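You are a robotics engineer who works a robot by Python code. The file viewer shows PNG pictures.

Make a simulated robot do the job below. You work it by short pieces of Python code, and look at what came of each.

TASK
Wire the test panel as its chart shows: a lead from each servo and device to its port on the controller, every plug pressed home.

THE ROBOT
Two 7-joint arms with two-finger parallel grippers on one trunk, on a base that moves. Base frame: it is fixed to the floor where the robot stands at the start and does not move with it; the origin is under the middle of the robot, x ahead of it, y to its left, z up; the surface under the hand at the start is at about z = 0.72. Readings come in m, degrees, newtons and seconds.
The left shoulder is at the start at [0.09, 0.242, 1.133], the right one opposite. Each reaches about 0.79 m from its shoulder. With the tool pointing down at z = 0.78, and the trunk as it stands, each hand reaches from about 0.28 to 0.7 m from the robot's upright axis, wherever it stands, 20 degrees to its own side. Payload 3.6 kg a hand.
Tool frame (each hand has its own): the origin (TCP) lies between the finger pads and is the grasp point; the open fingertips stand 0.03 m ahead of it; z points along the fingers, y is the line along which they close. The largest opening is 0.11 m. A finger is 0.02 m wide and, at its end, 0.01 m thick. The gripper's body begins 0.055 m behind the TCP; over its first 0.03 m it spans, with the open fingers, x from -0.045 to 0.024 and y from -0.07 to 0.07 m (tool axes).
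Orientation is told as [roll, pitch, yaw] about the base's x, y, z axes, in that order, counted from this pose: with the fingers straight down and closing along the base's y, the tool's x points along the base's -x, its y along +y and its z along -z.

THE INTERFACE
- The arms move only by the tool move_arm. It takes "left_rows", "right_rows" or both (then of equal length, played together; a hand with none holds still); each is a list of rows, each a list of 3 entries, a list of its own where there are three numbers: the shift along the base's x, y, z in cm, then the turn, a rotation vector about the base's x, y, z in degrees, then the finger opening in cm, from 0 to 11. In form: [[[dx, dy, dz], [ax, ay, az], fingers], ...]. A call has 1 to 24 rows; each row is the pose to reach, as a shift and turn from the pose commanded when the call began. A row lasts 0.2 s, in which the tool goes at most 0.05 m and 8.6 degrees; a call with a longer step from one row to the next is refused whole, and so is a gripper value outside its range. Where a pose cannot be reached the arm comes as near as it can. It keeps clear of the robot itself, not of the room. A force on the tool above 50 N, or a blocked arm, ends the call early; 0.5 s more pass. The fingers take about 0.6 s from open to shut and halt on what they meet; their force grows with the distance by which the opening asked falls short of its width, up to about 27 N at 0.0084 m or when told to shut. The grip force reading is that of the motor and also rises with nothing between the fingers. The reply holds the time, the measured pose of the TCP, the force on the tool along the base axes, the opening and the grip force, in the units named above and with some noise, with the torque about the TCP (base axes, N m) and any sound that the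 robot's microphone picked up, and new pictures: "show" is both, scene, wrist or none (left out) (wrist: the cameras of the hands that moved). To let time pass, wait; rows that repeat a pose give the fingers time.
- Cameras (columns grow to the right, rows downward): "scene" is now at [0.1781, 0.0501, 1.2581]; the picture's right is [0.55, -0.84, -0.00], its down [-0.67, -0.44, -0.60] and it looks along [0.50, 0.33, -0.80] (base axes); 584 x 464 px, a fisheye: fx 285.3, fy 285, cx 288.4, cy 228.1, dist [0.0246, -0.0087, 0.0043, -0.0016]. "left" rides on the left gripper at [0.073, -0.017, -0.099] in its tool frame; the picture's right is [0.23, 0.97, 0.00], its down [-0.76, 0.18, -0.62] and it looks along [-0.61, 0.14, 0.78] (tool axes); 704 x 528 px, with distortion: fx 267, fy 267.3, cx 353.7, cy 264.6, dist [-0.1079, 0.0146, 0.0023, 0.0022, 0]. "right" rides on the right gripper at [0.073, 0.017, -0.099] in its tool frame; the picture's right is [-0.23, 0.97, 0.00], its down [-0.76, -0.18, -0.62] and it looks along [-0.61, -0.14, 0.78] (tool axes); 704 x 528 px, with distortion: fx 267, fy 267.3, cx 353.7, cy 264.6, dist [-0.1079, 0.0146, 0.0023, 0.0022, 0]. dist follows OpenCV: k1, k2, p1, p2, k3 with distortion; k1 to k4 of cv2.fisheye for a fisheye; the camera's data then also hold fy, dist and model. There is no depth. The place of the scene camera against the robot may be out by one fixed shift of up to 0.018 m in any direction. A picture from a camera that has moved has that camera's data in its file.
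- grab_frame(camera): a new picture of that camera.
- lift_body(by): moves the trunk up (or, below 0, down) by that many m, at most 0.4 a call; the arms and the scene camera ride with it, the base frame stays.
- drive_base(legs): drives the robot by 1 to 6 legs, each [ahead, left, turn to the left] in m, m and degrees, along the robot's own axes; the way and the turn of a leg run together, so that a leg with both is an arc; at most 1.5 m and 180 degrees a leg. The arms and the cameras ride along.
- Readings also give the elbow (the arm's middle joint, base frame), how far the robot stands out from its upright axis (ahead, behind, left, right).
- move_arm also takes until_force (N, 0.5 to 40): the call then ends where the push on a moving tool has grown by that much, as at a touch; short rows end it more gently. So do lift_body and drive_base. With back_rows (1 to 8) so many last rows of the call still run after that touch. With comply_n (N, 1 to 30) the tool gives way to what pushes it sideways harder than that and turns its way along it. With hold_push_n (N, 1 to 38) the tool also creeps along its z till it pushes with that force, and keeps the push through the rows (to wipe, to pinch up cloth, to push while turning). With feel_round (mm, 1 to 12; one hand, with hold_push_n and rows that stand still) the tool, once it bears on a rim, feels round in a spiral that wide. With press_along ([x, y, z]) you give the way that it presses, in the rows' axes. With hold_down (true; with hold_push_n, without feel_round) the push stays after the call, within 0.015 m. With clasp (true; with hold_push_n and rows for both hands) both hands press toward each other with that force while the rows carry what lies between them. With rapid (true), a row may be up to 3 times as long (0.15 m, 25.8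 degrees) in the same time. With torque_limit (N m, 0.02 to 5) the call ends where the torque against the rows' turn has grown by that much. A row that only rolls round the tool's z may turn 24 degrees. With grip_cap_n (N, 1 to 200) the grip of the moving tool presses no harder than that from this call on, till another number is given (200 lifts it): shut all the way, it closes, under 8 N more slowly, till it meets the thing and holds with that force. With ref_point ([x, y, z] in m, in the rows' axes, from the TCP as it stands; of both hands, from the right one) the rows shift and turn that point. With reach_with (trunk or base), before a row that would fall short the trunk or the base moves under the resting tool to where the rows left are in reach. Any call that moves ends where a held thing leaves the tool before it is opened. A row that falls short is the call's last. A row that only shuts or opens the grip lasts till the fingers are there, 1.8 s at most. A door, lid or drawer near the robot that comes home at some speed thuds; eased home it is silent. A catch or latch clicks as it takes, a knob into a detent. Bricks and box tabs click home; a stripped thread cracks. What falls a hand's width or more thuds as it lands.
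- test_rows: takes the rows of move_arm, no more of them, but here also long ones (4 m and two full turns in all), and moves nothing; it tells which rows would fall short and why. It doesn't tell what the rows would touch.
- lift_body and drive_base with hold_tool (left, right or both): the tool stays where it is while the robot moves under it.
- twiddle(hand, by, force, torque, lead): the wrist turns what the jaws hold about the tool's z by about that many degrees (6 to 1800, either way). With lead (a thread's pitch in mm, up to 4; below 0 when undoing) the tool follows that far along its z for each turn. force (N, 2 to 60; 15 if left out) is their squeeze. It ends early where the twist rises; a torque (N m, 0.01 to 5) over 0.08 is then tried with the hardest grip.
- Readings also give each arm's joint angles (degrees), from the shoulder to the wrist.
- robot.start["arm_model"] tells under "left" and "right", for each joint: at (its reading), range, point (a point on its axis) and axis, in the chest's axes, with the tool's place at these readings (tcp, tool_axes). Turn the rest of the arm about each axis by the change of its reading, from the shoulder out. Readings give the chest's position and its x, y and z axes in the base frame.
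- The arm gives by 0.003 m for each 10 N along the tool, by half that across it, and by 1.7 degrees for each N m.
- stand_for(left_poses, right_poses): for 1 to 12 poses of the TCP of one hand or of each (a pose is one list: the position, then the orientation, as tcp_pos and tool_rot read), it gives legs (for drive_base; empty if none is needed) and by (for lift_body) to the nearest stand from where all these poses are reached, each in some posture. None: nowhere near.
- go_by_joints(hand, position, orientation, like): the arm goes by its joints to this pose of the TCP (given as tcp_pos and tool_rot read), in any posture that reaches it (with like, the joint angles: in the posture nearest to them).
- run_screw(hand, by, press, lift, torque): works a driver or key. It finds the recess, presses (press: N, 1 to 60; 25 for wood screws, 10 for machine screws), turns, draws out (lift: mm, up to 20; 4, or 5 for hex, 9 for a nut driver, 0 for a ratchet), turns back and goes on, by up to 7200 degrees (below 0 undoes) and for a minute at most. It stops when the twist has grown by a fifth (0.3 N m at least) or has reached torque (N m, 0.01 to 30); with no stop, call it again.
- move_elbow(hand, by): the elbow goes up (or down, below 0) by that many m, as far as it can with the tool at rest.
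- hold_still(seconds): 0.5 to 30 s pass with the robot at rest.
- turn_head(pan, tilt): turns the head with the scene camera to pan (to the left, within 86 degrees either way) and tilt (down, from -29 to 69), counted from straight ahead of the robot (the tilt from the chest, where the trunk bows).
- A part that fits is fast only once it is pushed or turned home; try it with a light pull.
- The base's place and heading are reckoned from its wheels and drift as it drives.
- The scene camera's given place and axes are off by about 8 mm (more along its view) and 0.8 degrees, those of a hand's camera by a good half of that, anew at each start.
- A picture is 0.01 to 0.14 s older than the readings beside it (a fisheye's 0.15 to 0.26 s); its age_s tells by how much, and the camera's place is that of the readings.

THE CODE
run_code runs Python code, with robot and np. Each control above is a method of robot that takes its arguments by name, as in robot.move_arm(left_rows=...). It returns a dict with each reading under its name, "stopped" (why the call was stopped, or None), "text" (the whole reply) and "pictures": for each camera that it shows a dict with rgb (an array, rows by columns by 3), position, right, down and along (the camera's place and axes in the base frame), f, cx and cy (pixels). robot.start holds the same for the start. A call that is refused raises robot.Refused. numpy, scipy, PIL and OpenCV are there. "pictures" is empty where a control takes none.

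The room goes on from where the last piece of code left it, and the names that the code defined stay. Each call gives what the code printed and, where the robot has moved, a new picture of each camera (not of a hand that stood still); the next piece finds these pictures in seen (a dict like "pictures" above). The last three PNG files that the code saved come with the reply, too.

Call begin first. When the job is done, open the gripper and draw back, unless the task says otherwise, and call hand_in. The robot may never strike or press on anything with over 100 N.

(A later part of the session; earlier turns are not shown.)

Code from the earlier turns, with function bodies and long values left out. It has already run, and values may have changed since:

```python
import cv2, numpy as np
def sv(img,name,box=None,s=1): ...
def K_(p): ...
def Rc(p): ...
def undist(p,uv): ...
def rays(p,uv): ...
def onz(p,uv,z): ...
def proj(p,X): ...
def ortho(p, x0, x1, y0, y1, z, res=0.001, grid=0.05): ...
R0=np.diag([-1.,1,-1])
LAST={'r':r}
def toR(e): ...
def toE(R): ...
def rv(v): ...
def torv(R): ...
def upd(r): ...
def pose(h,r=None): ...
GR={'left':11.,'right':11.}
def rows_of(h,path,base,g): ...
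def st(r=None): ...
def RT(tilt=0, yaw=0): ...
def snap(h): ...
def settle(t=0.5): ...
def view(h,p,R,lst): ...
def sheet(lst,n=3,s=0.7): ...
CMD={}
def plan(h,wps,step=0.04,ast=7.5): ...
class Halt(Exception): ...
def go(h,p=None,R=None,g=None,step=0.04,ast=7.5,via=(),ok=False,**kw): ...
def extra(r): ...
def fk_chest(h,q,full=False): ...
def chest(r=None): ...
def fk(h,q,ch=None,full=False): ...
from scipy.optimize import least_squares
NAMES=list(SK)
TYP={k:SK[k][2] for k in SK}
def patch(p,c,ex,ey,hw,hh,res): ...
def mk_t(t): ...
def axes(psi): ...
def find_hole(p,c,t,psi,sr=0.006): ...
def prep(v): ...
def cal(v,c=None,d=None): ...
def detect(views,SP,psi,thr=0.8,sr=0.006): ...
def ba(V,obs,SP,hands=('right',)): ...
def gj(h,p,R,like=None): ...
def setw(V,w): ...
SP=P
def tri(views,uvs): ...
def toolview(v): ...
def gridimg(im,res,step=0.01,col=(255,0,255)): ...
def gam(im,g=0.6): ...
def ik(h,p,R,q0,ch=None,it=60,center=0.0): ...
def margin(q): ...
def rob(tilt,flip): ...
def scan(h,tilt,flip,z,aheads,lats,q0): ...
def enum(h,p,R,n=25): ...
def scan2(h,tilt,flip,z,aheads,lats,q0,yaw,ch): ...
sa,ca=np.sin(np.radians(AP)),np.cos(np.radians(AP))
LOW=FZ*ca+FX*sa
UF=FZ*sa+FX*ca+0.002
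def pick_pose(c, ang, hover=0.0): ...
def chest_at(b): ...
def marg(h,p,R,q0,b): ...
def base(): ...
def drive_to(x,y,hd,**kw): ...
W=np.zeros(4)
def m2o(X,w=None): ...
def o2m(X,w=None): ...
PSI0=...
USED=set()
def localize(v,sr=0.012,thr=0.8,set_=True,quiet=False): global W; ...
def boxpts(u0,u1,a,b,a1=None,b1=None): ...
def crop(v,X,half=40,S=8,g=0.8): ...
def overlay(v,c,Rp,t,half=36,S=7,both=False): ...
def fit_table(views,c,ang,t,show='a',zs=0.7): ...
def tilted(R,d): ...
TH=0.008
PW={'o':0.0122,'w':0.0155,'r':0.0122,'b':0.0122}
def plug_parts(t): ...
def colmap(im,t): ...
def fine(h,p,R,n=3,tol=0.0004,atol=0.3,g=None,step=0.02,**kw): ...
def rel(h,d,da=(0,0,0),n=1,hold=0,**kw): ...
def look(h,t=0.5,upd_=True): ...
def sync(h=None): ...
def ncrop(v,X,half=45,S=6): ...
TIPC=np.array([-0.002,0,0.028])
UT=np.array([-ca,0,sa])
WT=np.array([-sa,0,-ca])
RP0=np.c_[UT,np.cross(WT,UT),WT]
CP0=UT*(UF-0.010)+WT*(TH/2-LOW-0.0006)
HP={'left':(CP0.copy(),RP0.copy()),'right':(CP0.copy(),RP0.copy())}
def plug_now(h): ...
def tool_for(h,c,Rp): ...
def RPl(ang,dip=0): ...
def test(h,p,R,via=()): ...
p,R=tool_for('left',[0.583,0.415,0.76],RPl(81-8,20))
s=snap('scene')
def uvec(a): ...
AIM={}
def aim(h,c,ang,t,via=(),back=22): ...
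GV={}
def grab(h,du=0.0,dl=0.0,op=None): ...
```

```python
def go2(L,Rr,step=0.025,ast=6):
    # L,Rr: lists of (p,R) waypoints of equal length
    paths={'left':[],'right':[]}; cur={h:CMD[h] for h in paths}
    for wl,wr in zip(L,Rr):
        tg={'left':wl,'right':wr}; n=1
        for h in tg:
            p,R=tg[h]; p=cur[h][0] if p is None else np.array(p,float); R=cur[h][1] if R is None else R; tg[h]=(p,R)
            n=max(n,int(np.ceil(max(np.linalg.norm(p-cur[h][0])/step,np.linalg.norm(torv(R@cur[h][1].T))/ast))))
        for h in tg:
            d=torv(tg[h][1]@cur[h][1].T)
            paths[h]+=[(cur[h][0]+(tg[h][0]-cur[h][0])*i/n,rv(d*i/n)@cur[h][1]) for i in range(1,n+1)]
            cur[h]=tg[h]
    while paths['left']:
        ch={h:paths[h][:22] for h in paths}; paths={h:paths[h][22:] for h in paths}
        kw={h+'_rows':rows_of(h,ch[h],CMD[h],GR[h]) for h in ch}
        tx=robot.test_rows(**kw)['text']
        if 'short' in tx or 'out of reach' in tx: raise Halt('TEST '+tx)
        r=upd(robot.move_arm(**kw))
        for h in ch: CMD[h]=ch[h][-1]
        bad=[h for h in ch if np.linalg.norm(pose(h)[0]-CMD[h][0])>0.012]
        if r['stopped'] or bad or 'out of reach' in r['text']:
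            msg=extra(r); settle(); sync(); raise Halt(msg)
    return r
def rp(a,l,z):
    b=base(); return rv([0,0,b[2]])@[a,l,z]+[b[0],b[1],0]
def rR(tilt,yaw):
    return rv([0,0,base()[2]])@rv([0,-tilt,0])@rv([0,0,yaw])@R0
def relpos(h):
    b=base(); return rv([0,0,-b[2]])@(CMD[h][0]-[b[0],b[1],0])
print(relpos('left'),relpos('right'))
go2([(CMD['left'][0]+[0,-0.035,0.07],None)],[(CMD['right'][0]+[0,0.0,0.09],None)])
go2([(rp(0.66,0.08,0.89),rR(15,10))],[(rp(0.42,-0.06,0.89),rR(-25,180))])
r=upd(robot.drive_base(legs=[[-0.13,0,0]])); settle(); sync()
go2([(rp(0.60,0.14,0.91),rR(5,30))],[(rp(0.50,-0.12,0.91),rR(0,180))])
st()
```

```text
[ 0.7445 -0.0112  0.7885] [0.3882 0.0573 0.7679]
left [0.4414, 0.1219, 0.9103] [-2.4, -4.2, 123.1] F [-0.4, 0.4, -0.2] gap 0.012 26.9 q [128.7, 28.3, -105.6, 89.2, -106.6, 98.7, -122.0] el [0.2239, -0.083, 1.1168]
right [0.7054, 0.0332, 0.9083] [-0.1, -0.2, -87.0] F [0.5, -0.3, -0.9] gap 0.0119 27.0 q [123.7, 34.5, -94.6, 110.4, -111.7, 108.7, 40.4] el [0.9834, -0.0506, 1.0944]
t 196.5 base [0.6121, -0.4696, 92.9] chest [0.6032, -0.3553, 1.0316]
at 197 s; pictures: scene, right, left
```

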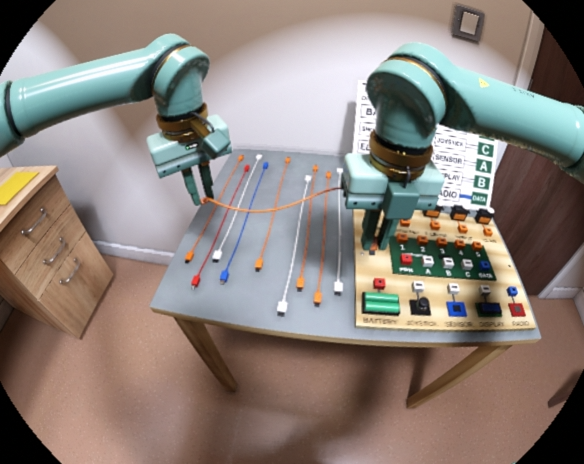

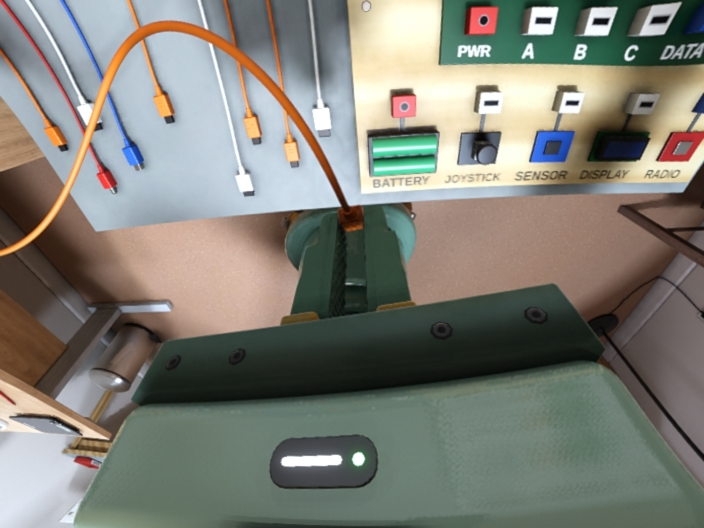

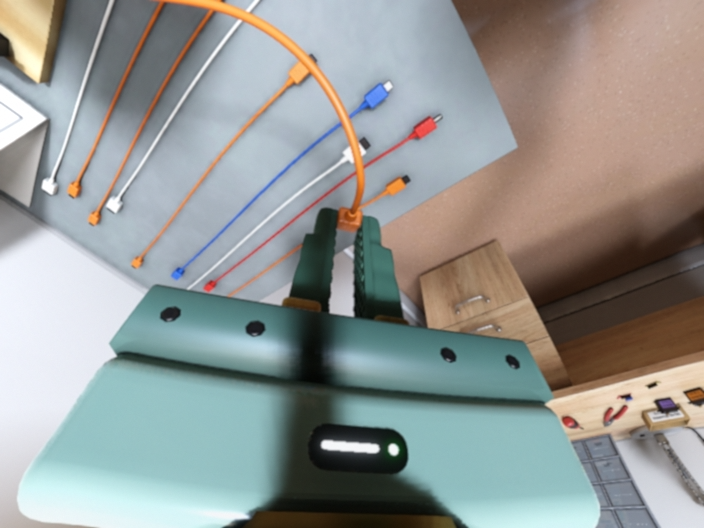

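```python
go2([(rp(0.58,0.14,0.91),rR(0,110)),(rp(0.58,0.14,0.91),rR(0,180)),(rp(0.62,0.19,0.92),rR(20,180))],[(rp(0.54,-0.12,0.91),None),(rp(0.56,-0.12,0.91),None),(rp(0.64,-0.06,0.91),rR(35,180))])
st()
def stance(k,h,ahead=0.68,own=0.04,hd=None):
    s=m2o(SP[k]); hd=90+PSI0+W[3] if hd is None else hd
    b=s-rv([0,0,hd])@[ahead,own if h=='left' else -own,0]
    return b[0],b[1],hd
print(stance('SHOULDER','right'))
drive_to(*stance('SHOULDER','right',0.69,0.04)); st()
```

```text
left [0.3885, 0.1417, 0.9205] [-0.1, 19.9, -87.0] F [0.0, 0.2, -0.1] gap 0.012 27.0 q [120.8, 40.0, -93.3, 99.3, -127.8, 99.7, 29.3] el [0.1694, -0.1062, 1.0809]
right [0.6377, 0.1733, 0.91] [0.2, 34.8, -87.2] F [0.6, 0.0, 0.6] gap 0.0119 27.6 q [121.6, 21.7, -99.1, 97.4, -140.1, 91.5, 53.1] el [0.915, -0.0301, 1.09]
t 204.1 base [0.6121, -0.4696, 92.9] chest [0.6032, -0.3553, 1.0317]
(np.float64(0.749082928113633), np.float64(-0.43036946198689807), np.float64(84.57685301793327))
drive [0.7457, -0.4403, 84.7] 
left [0.6156, 0.1973, 0.9205] [0.2, 19.8, -95.3] F [0.1, -0.4, 0.7] gap 0.012 27.4 q [120.9, 40.0, -93.3, 99.3, -127.7, 99.8, 29.2] el [0.3631, -0.0176, 1.0785]
right [0.8669, 0.1935, 0.91] [0.0, 34.9, -95.3] F [0.5, 1.0, -0.8] gap 0.0119 27.3 q [121.5, 21.9, -99.0, 97.8, -140.3, 91.3, 53.2] el [1.1155, -0.0468, 1.0896]
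t 206.8 base [0.7457, -0.4403, 84.8] chest [0.7548, -0.3256, 1.0321]
at 207 s; pictures: scene, right, left
```

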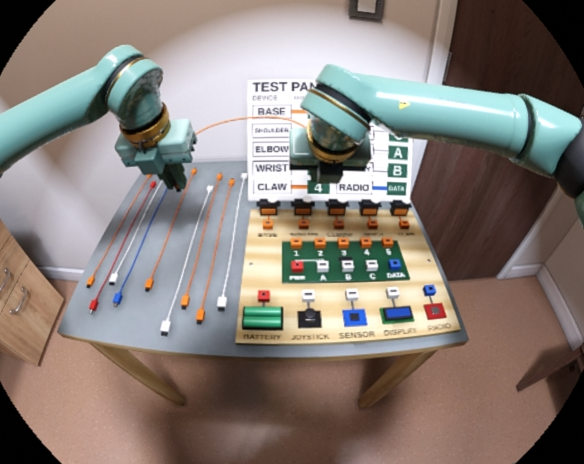

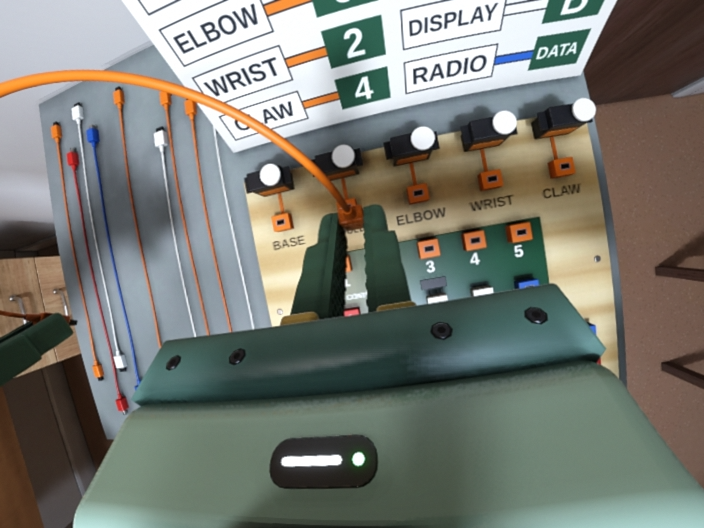

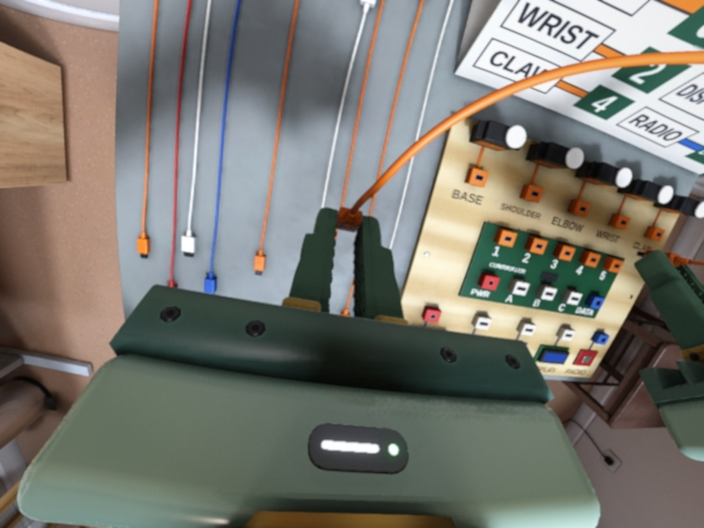

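```python
localize(look('right'))
def Rins(dpsi=0):
    ex,ey=axes(PSI0+W[3]+dpsi); u=np.array([0,0,-1.]); w=-ey
    return np.c_[u,np.cross(w,u),w]
def ins_pose(h,k,gap):
    # gap: housing front face above the socket top
    return tool_for(h,m2o(SP[k])+[0,0,0.010+gap],Rins())
p,R=ins_pose('right','SHOULDER',0.04)
go2([(rp(0.64,0.15,0.88),rR(25,180))],[(p,R)])
vr=look('right'); localize(vr); vl=look('left'); localize(vl,set_=False); st()
c,Rp=plug_now('right'); cl,Rl=plug_now('left')
sv(np.hstack([overlay(toolview(vr),*HP['right'],'o',both=True),overlay(vl,c,Rp,'o',half=21,S=12,both=True),overlay(toolview(vl),*HP['left'],'o',both=True)]),'a')
```

```text
loc [-2.4195  1.9522 -0.1091  0.2912] n 7 err [0.  0.1 0.1 0.2 0.1 0.1 0.1]
loc [-2.2165 -0.0864  0.6049  0.1507] n 6 err [0.1 0.2 0.1 0.2 0.1 0.4]
loc [-3.1947  3.1979  0.55    0.2509] n 7 err [0.3 0.1 0.1 0.3 0.1 0.2 0.2]
left [0.6529, 0.2085, 0.8789] [0.0, 24.8, -95.4] F [-0.4, 0.2, 0.3] gap 0.012 27.6 q [115.1, 34.8, -94.1, 98.9, -135.5, 93.7, 38.3] el [0.3863, -0.002, 1.0523]
right [0.8468, 0.2255, 0.8131] [0.4, 41.9, -95.0] F [1.0, 0.6, -1.0] gap 0.0119 27.1 q [111.4, 15.6, -106.8, 90.6, -154.1, 79.9, 66.3] el [1.0831, -0.0279, 1.0313]
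t 210.3 base [0.7457, -0.4403, 84.8] chest [0.7559, -0.3255, 1.0335]
at 210 s; pictures: scene, right, left, a.png
```

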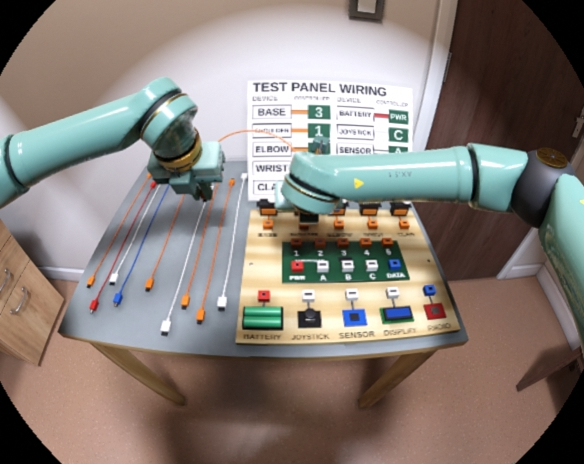

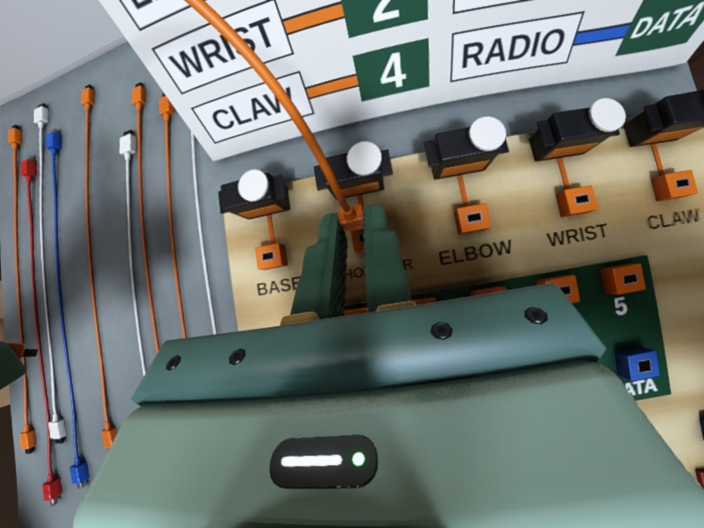

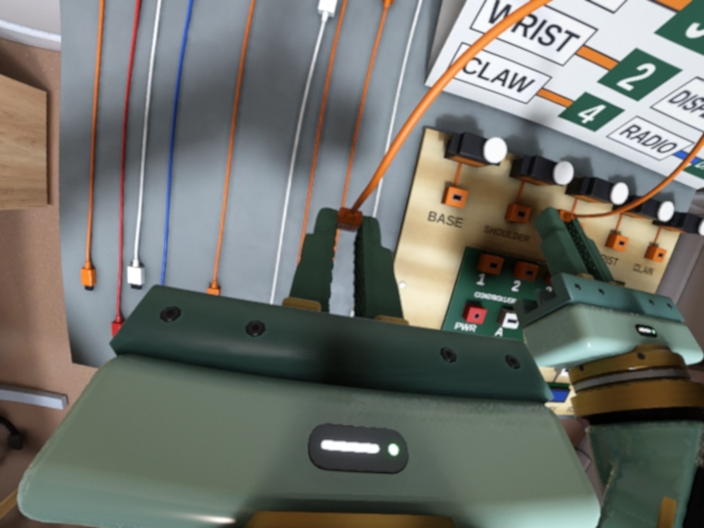

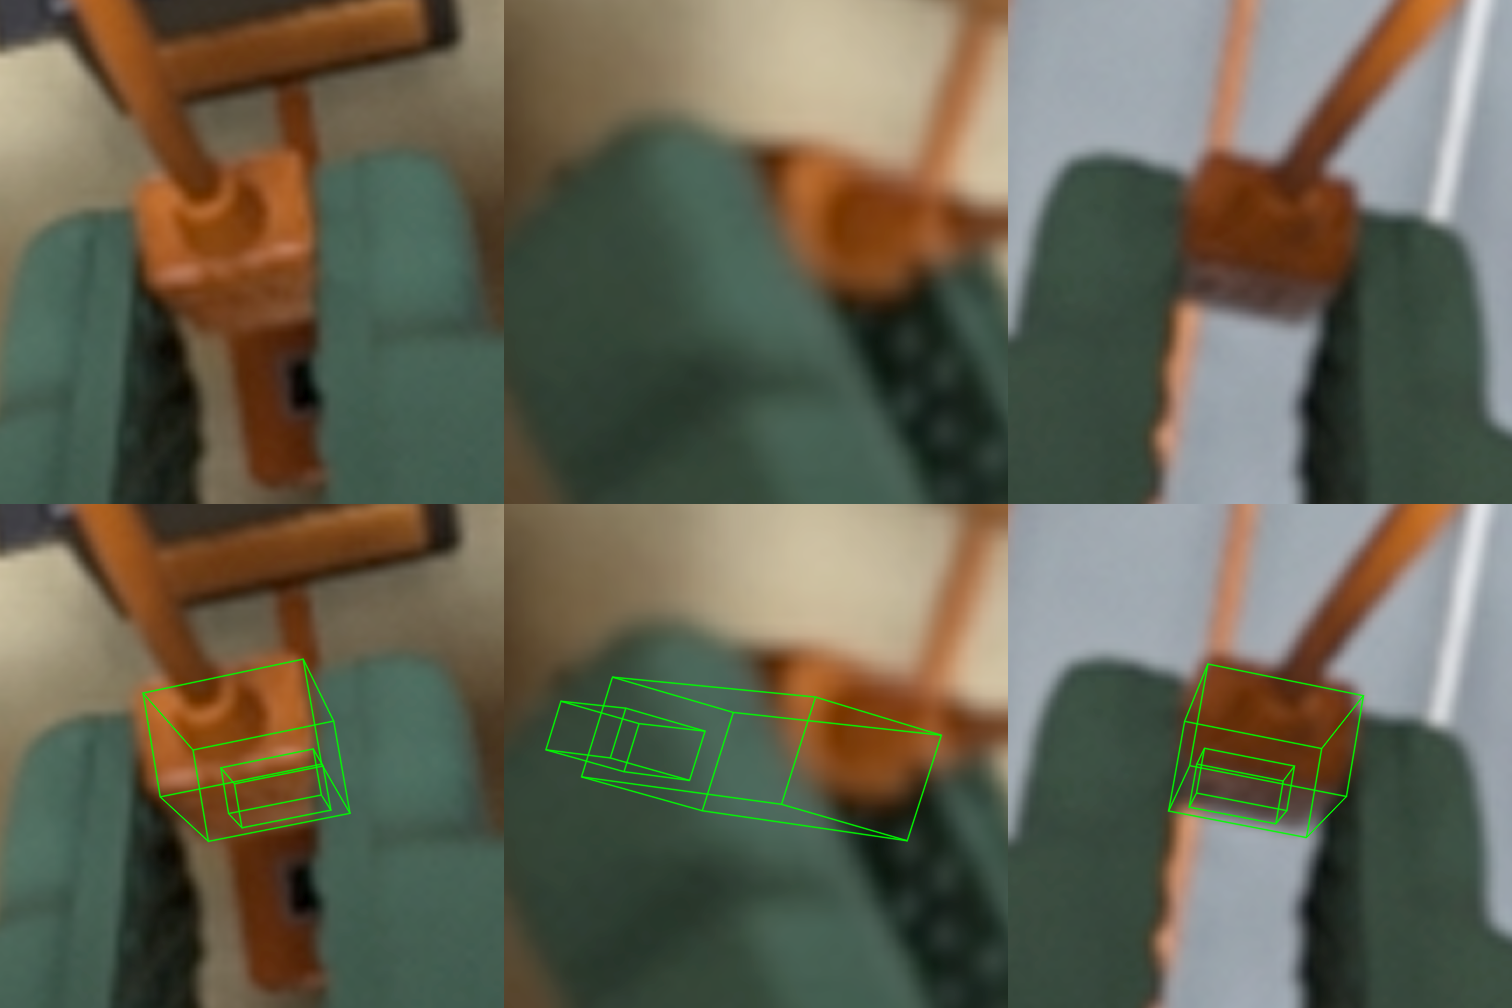

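```python
YT=np.array([0,1.,0])
HP['right']=(CP0-0.0006*YT-0.0006*WT,RP0.copy())
def hover(h,k,gaps=(0.02,0.012,0.012)):
    for g in gaps:
        p,R=ins_pose(h,k,g); print('move',np.round((p-CMD[h][0])*1000,1)); go(h,p,R,step=0.01); v=look(h); localize(v,sr=0.005)
    return v
v=hover('right','SHOULDER')
p,R=ins_pose('right','SHOULDER',0.012); print((p-CMD['right'][0])*1000)
sv(np.hstack([overlay(toolview(v),*HP['right'],'o',both=True),overlay(vr,cl,Rl,'o',half=28,S=9,both=True)]),'a'); st()
```

```text
move [  0.6  -4.  -18.6]
loc [-2.2986  0.7998  0.3284  0.3847] n 6 err [0.3 0.5 0.2 0.1 0.2 0.3]
move [-0.8  0.5 -8.3]
loc [-1.9031  1.174   0.9319  0.2349] n 6 err [0.4 0.7 0.5 0.2 0.3 1.1]
move [0.2 1.1 0.6]
loc [-1.9522  1.2432  0.3244  0.1169] n 6 err [0.5 0.7 0.5 0.2 0.3 1.1]
[ 0.2139  0.4738 -0.591 ]
left [0.6536, 0.2084, 0.8793] [0.0, 24.8, -95.4] F [-0.2, 0.0, -0.6] gap 0.012 27.0 q [115.5, 34.9, -94.0, 99.1, -135.4, 94.0, 38.3] el [0.3864, 0.0003, 1.0538]
right [0.8471, 0.2207, 0.7873] [-0.3, 42.3, -95.3] F [-0.9, 0.5, -0.1] gap 0.0119 27.0 q [111.2, 15.1, -110.9, 91.3, -155.3, 76.7, 72.1] el [1.0808, -0.0227, 1.0306]
t 213.9 base [0.7457, -0.4403, 84.8] chest [0.7551, -0.3249, 1.0307]
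at 214 s; pictures: scene, right, a.png
```

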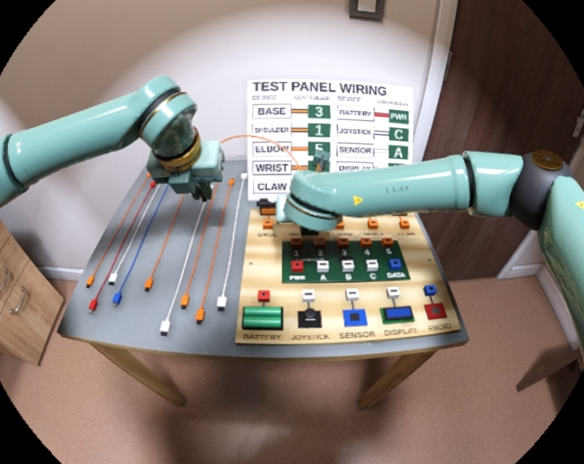

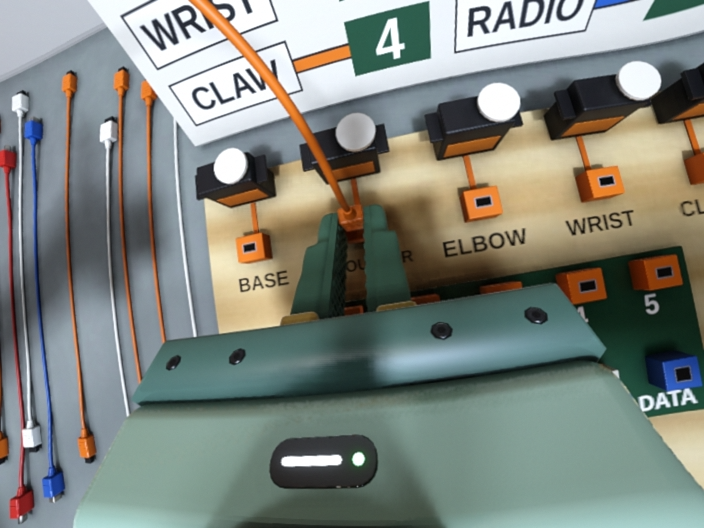

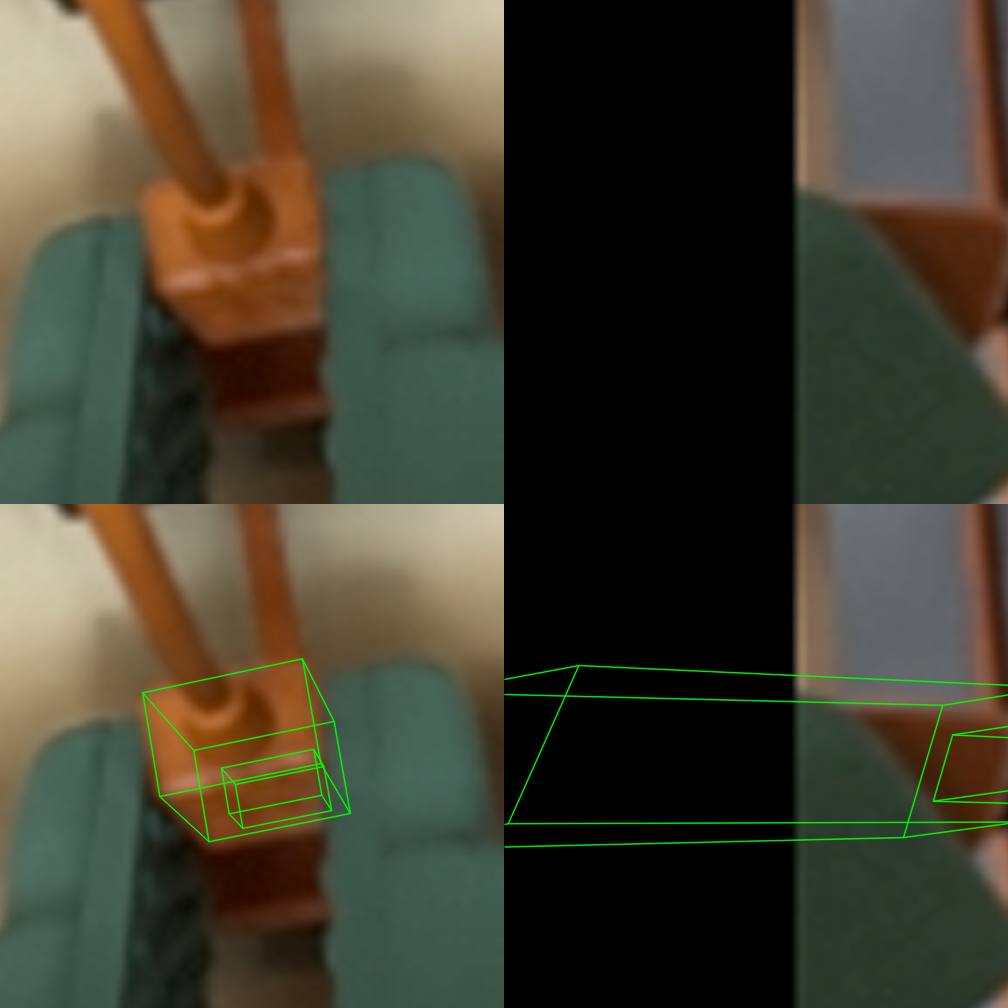

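```python
def localize(v,sr=0.012,thr=0.8,set_=True,quiet=False):
    global W
    w=W.copy(); dl=np.zeros(2)
    def vv(d): return cal(v,None,np.r_[0,0,0,d,0])
    for s in (sr,0.003):
        ob=[]; v2=vv(dl)
        for k in NAMES:
            if k in USED: continue
            f=find_hole(v2,m2o(SP[k],w),TYP[k],PSI0+w[3],s)
            if f and f[1]>thr: ob.append((k,f[0]))
        if not ob: print('no holes'); return None
        X=np.array([SP[k] for k,_ in ob]); U=np.array([u for _,u in ob]); w0=w.copy()
        f=lambda x: np.r_[((proj(vv(x[4:]),m2o(X,w0+x[:4]*[.001,.001,.001,1]))-U)/0.15).ravel(),(w0[2]*1000+x[2]-0.3)/0.8,x[3]/0.7,x[4:]/0.25]
        o=least_squares(f,np.zeros(6),loss='soft_l1'); o=least_squares(f,o.x,loss='cauchy',f_scale=2); w=w0+o.x[:4]*[.001,.001,.001,1]; dl=o.x[4:]
    e=np.linalg.norm(proj(vv(dl),m2o(X,w))-U,axis=1)
    if not quiet: print('loc',np.round(w*[1000,1000,1000,1],1),np.round(dl,2),'n',len(ob),'err',np.round(e,1))
    if set_:
        W=w; h=v['h']
        if np.allclose(v['mp'],CMD[h][0]): CMD[h]=(CMD[h][0],rv(np.r_[dl,0])@v['mR'])
    return w
localize(v,0.004)
def gapnow(h,k,meas=True):
    p,R=pose(h) if meas else CMD[h]; c=p+R@HP[h][0]; d=c-m2o(SP[k])-[0,0,0.010]
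    return np.round(rv([0,0,-PSI0-W[3]])@d*1000,1)
p,R=ins_pose('right','SHOULDER',0.010); print((p-CMD['right'][0])*1000); go('right',p,R); settle()
print(gapnow('right','SHOULDER'))
r=rel('right',[0,0,-0.012],n=16,until_force=4); print(extra(r)); print(gapnow('right','SHOULDER'),r['right_ft_force'])
r=settle(); print(gapnow('right','SHOULDER'),r['right_mean force'])
v=snap('right'); sv(overlay(toolview(v),*HP['right'],'o',both=True),'a')
```

```text
loc [-2.3  1.7 -0.2  0.1] [0.44 0.17] n 6 err [0.  0.2 0.1 0.  0.1 0.1]
[-0.1076  0.9802 -3.0878]
[-2.7 -0.2  9.5]
STOPPED: stopped in row 10 (right hand): the force on the tool changed by as much as was asked; the commanded pose now lies on the row's line, as far along as the tool got
right joints allow a turn about the tool's z of: [110.0, -270.0] | stopped in row 10 (right hand): the force on the tool changed by as much as was asked; the commanded pose now lies on the row's line, as far along as the tool got
[-1.5  0.4  5.6] [-0.3, 1.5, -0.6]
[-1.6  0.2  5.6] [-0.21, 2.31, -0.39]
at 218 s; pictures: scene, right, a.png
```

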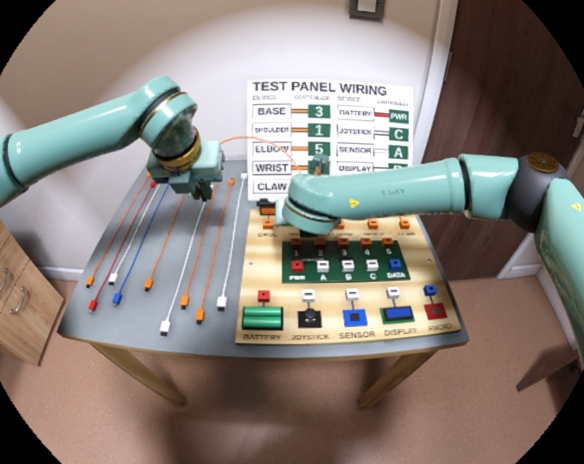

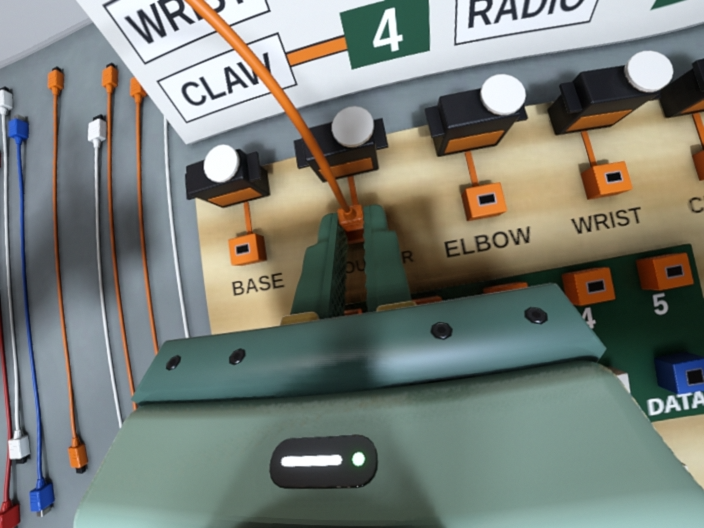

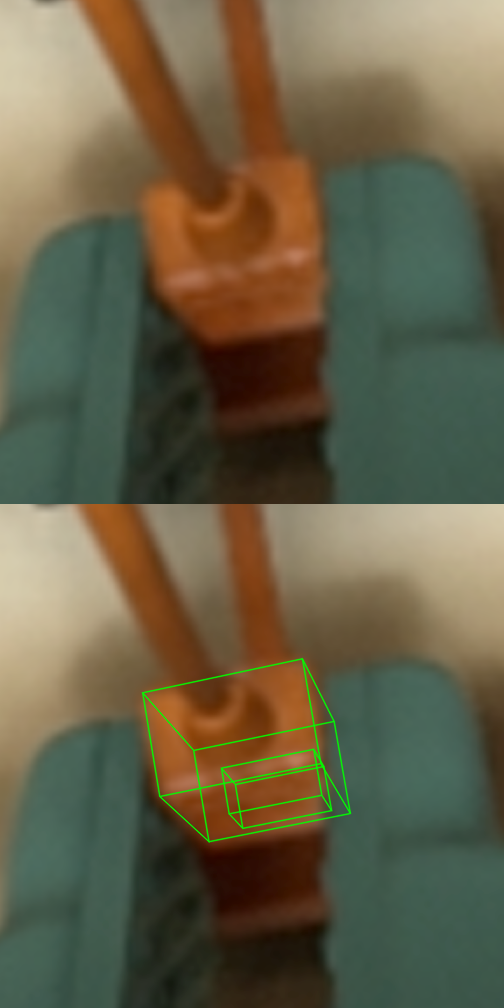

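```python
def vgap(h,k,v=None):
    v=v or snap(h); prep(v); w=W.copy(); dl=np.zeros(2)
    def vv(x): return cal(v,None,x)
    x=np.zeros(6)
    for s in (0.005,0.002):
        ob=[]; v2=vv(x)
        for n in NAMES:
            if n in USED or n==k: continue
            f=find_hole(v2,m2o(SP[n]),TYP[n],PSI0+W[3],s)
            if f and f[1]>0.8: ob.append((n,f[0]))
        if not ob: return None
        X=m2o(np.array([SP[n] for n,_ in ob])); U=np.array([u for _,u in ob])
        f=lambda x: np.r_[((proj(vv(x),X)-U)/0.15).ravel(),x/[1.5,1.5,1.0,.3,.3,.3]]
        x=least_squares(f,x,loss='soft_l1').x
    R=rv(x[3:])@v['mR']; c=v['mp']+x[:3]/1000+R@HP[h][0]; d=c-m2o(SP[k])-[0,0,0.010]
    return np.round(rv([0,0,-PSI0-W[3]])@d*1000,1),len(ob)
print(vgap('right','SHOULDER',v))
h='right'; sync(h); F=np.array(LAST['r'][h+'_mean force'])
for i in range(8):
    d=np.r_[np.clip(F[:2]*0.00012,-0.0005,0.0005),-0.001]
    r=rel(h,d,hold=3); F=np.array(r[h+'_mean force']); print(i,F,r[h+'_wrist_torque'],gapnow(h,'SHOULDER'),vgap(h,'SHOULDER'),extra(r)[60:])
    if F[2]>12: break
v=snap('right'); sv(overlay(toolview(v),*HP['right'],'o',both=True),'a')
```

```text
(array([0.3, 0.5, 5.5]), 5)
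0 [0.26 1.55 1.87] [0.08, 0.0, 0.0] [-1.7  0.3  5.4] (array([0.3, 0.5, 5.4]), 5) 0.0]
1 [-1.02  2.49  3.44] [0.15, 0.02, 0.03] [-1.7  1.1  6. ] (array([0.2, 0.5, 4.7]), 5) 0.0]
2 [0.14 1.9  4.58] [0.17, -0.02, 0.0] [-1.8  0.9  5.1] (array([0.2, 0.5, 3.8]), 5) 0.0]
3 [0.26 1.5  4.45] [0.22, -0.07, 0.0] [-1.7  0.8  5.1] (array([0.2, 0.5, 3.8]), 5) 0.0]
4 [0.89 1.71 5.79] [0.19, -0.05, -0.04] [-3.3  0.4  4.4] (array([0.1, 0.5, 3.1]), 5) 0.0]
5 [ 0.7  -0.25  4.87] [0.09, 0.0, 0.0] [-2.1  1.1  2.3] (array([-0.1,  0.6,  1.2]), 5) 0.0]
6 [-0.7   0.14  4.59] [0.08, 0.02, 0.01] [-1.4 -1.   1.5] (array([-0. ,  0.5,  0.4]), 5) 0.0] | heard: snap
7 [-0.68  0.4   4.8 ] [0.13, 0.04, 0.03] [-0.9  1.1 -0.2] (array([ 0.1,  0.5, -0.5]), 5) 0.0]
at 225 s; pictures: scene, right, a.png
```

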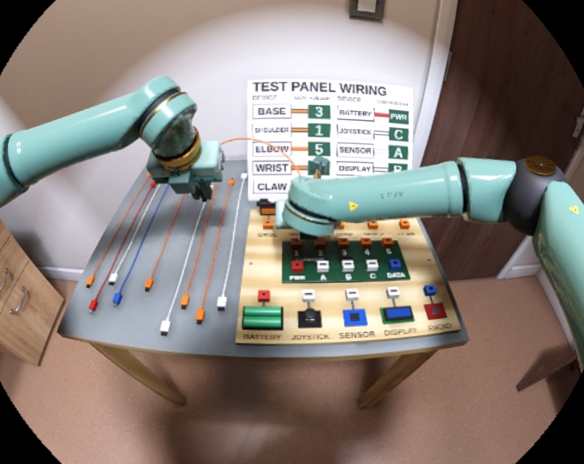

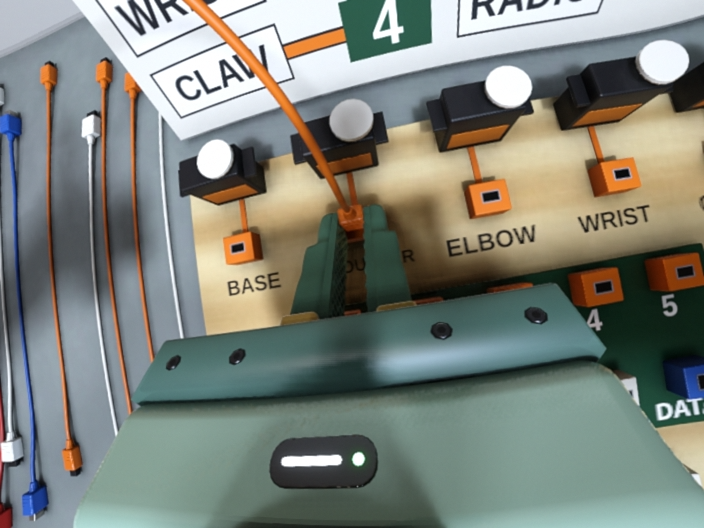

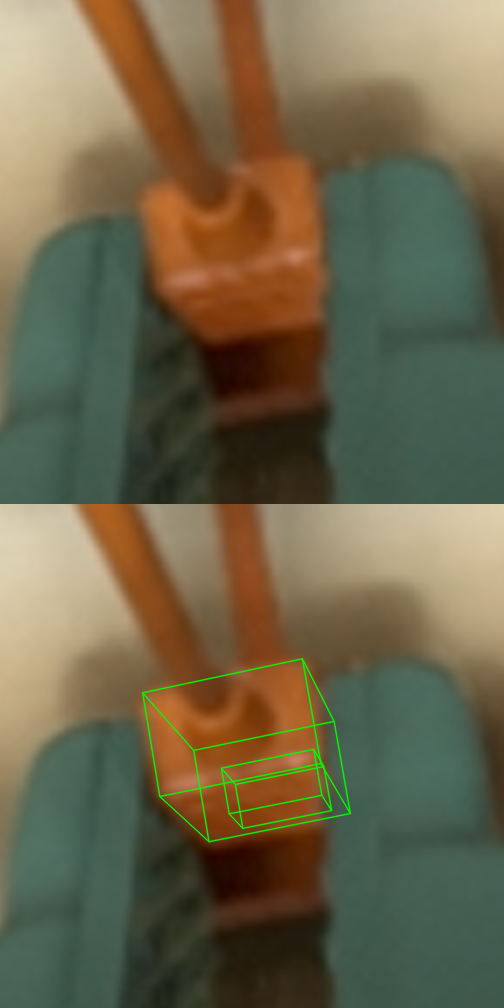

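```python
for i in range(4):
    d=np.r_[np.clip(F[:2]*0.00012,-0.0005,0.0005),-0.001]
    r=rel(h,d,hold=3); F=np.array(r[h+'_mean force']); print(i,F,r[h+'_wrist_torque'],vgap(h,'SHOULDER'),extra(r)[60:])
    if F[2]>11: break
r=rel(h,[0,0,F[2]*0.00018],hold=3); F=np.array(r[h+'_mean force']); print(F,vgap(h,'SHOULDER'))
v=snap('right'); sv(overlay(toolview(v),*HP['right'],'o',both=True),'a')
```

```text
0 [ 0.72 -0.24  6.35] [0.13, -0.04, -0.03] (array([ 0.1,  0.5, -0.9]), 5) 0.0]
1 [ 1.3  -0.57  8.86] [0.19, -0.07, -0.05] (array([ 0. ,  0.5, -1. ]), 5) 0.0]
2 [ 2.04 -1.1  10.29] [0.23, -0.11, -0.06] (array([-0. ,  0.5, -1. ]), 5) 0.0]
3 [ 1.08 -0.62 12.05] [0.27, -0.06, 0.01] (array([-0. ,  0.4, -1. ]), 5) 0.0]
[-0.44  0.29  7.9 ] (array([-0. ,  0.5, -1.1]), 5)
at 230 s; pictures: scene, a.png
```

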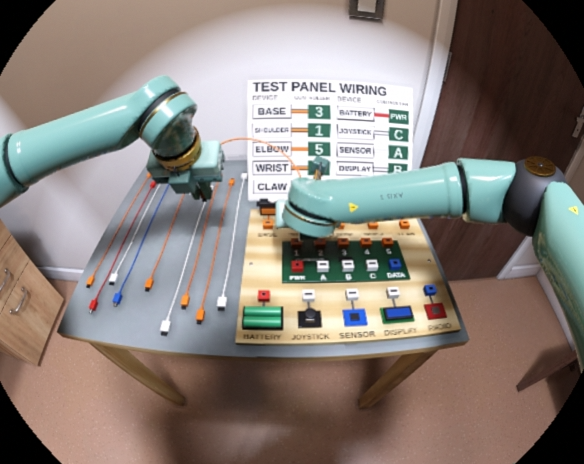

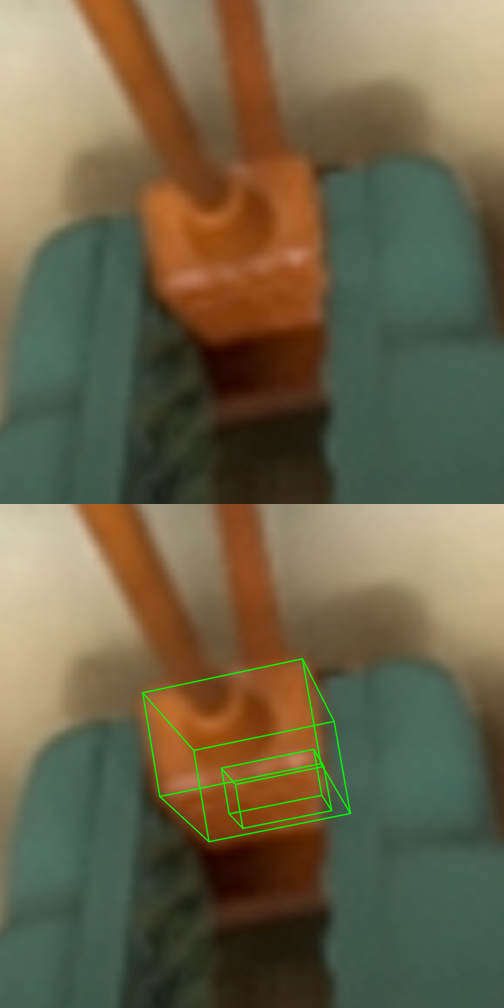

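```python
def release(h,k,t):
    for i in range(3):
        F=np.array(LAST['r'].get(h+'_mean force') or settle()[h+'_mean force'])
        if F[2]<2.5: break
        r=rel(h,np.r_[F[:2]*0.0001,(F[2]-1)*0.00033],hold=3)
    print('unloaded',LAST['r'][h+'_mean force'])
    GR[h]=round(PW[t]*100+1.0,1); r=rel(h,[0,0,0],hold=3); print('open',r[h+'_finger_gap'],r[h+'_mean force'],extra(r)[60:])
    USED.add(k); settle(); sync(h)
    z=CMD[h][1][:,2]
    r=rel(h,-0.012*z+[0,0,0.003],n=2); r=rel(h,-0.045*z,n=3); print(extra(r)[60:])
release('right','SHOULDER','o')
v=look('right'); vl=look('left')
c=m2o(SP['SHOULDER'])+[0,0,0.010]
sv(np.hstack([overlay(v,c,Rins(),'o',half=28,S=9,both=True),overlay(vl,c,Rins(),'o',half=28,S=9,both=True)]),'a')
```

```text
unloaded [-1.56, 0.39, 2.41]
open 0.0219 [-1.58, -0.25, -0.12] 0.0]
0.0]
at 235 s; pictures: scene, right, a.png
```

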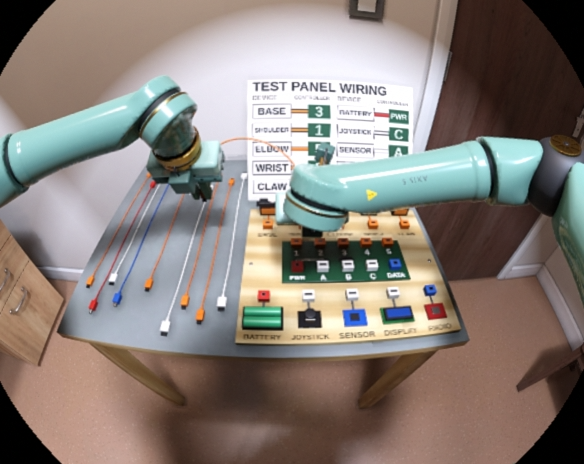

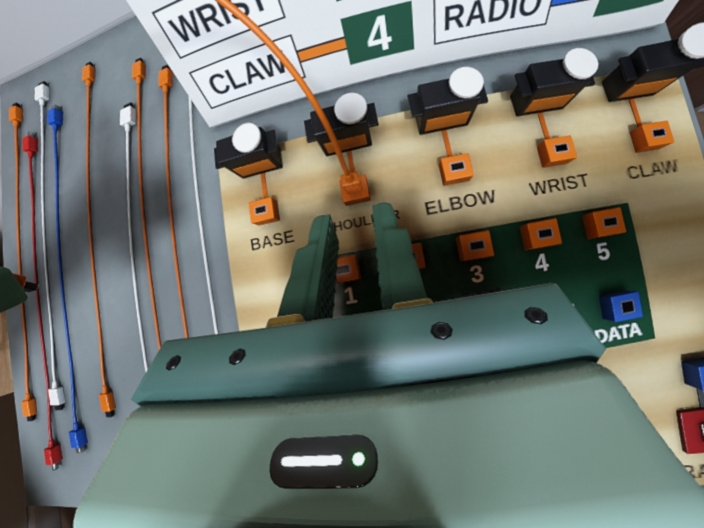

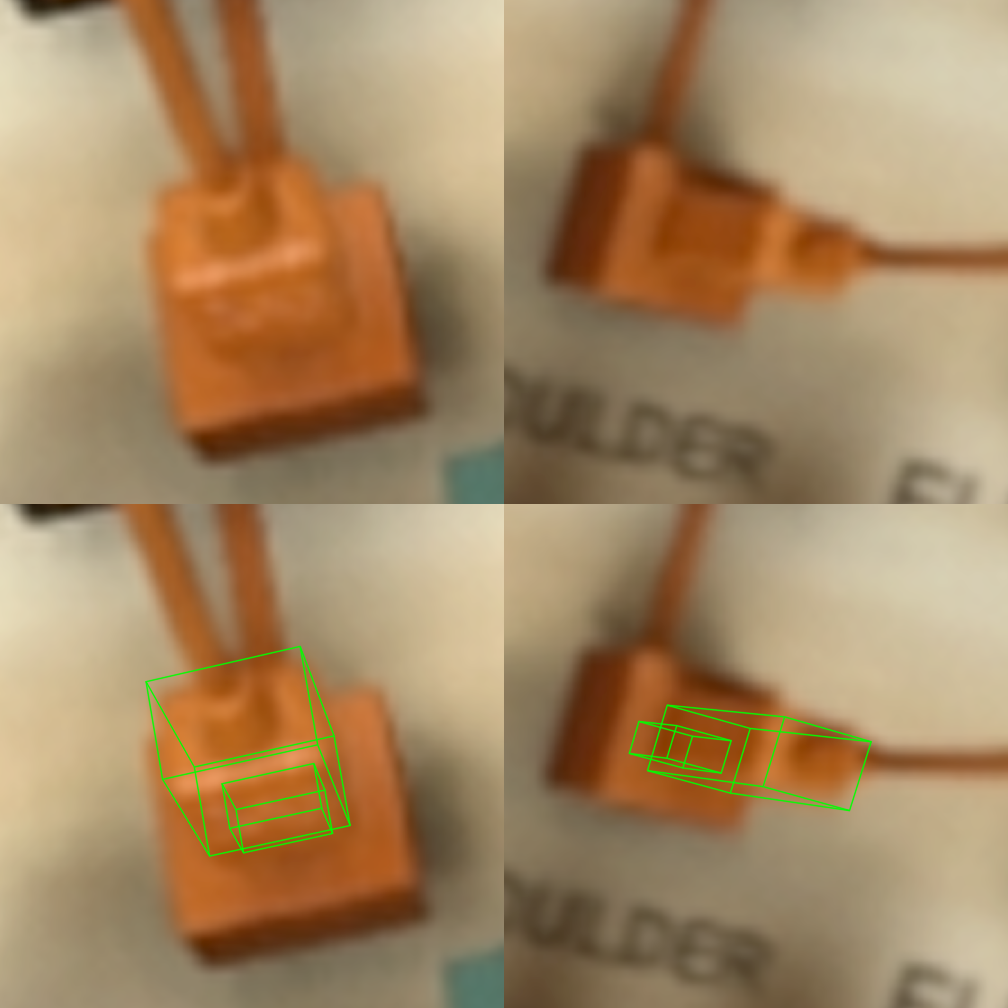

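```python
def park_right():
    z=CMD['right'][1][:,2]
    go('right',rp(0.50,-0.27,0.97),rR(5,180),via=[(CMD['right'][0]-0.07*z+[0,0,0.02],None)])
park_right()
drive_to(*stance('1','left',0.69,0.04))
v=look('left'); localize(v)
p,R=ins_pose('left','1',0.06); print(test('left',p,R)); go('left',p,R,step=0.02); v=look('left'); localize(v); st()
vr=look('right')
sv(np.hstack([overlay(toolview(v),*HP['left'],'o',both=True),overlay(vr,*plug_now('left'),'o',half=21,S=12,both=True)]),'a')
```

```text
drive [0.8008, -0.504, 84.6] 
loc [-2.9  0.9 -0.5  0.2] [0.01 0.14] n 18 err [0.1 0.  0.1 0.1 0.  0.1 0.1 0.1 0.1 0.  0.  0.  0.  0.1 0.  0.1 0.  0.1]
every row is in reach
loc [-2.4  1.4  0.4  0.1] [0.01 0.08] n 9 err [0.  0.1 0.1 0.  1.3 0.  0.  0.  0.1]
left [0.8239, 0.1625, 0.8392] [0.1, 41.9, -95.2] F [0.1, -0.1, -0.2] gap 0.012 26.7 q [114.3, 16.9, -103.9, 94.2, -153.5, 84.9, 64.0] el [0.5387, -0.0325, 1.0432]
right [1.1123, -0.0324, 0.9693] [0.1, 4.9, -95.1] F [0.5, -0.1, 0.3] gap 0.0219 0.1 q [145.0, 56.5, -107.4, 114.6, -107.3, 111.4, 19.1] el [1.3153, -0.2515, 1.1301]
t 242.8 base [0.8006, -0.5039, 84.6] chest [0.8122, -0.3865, 1.0271]
at 243 s; pictures: scene, right, left, a.png
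```

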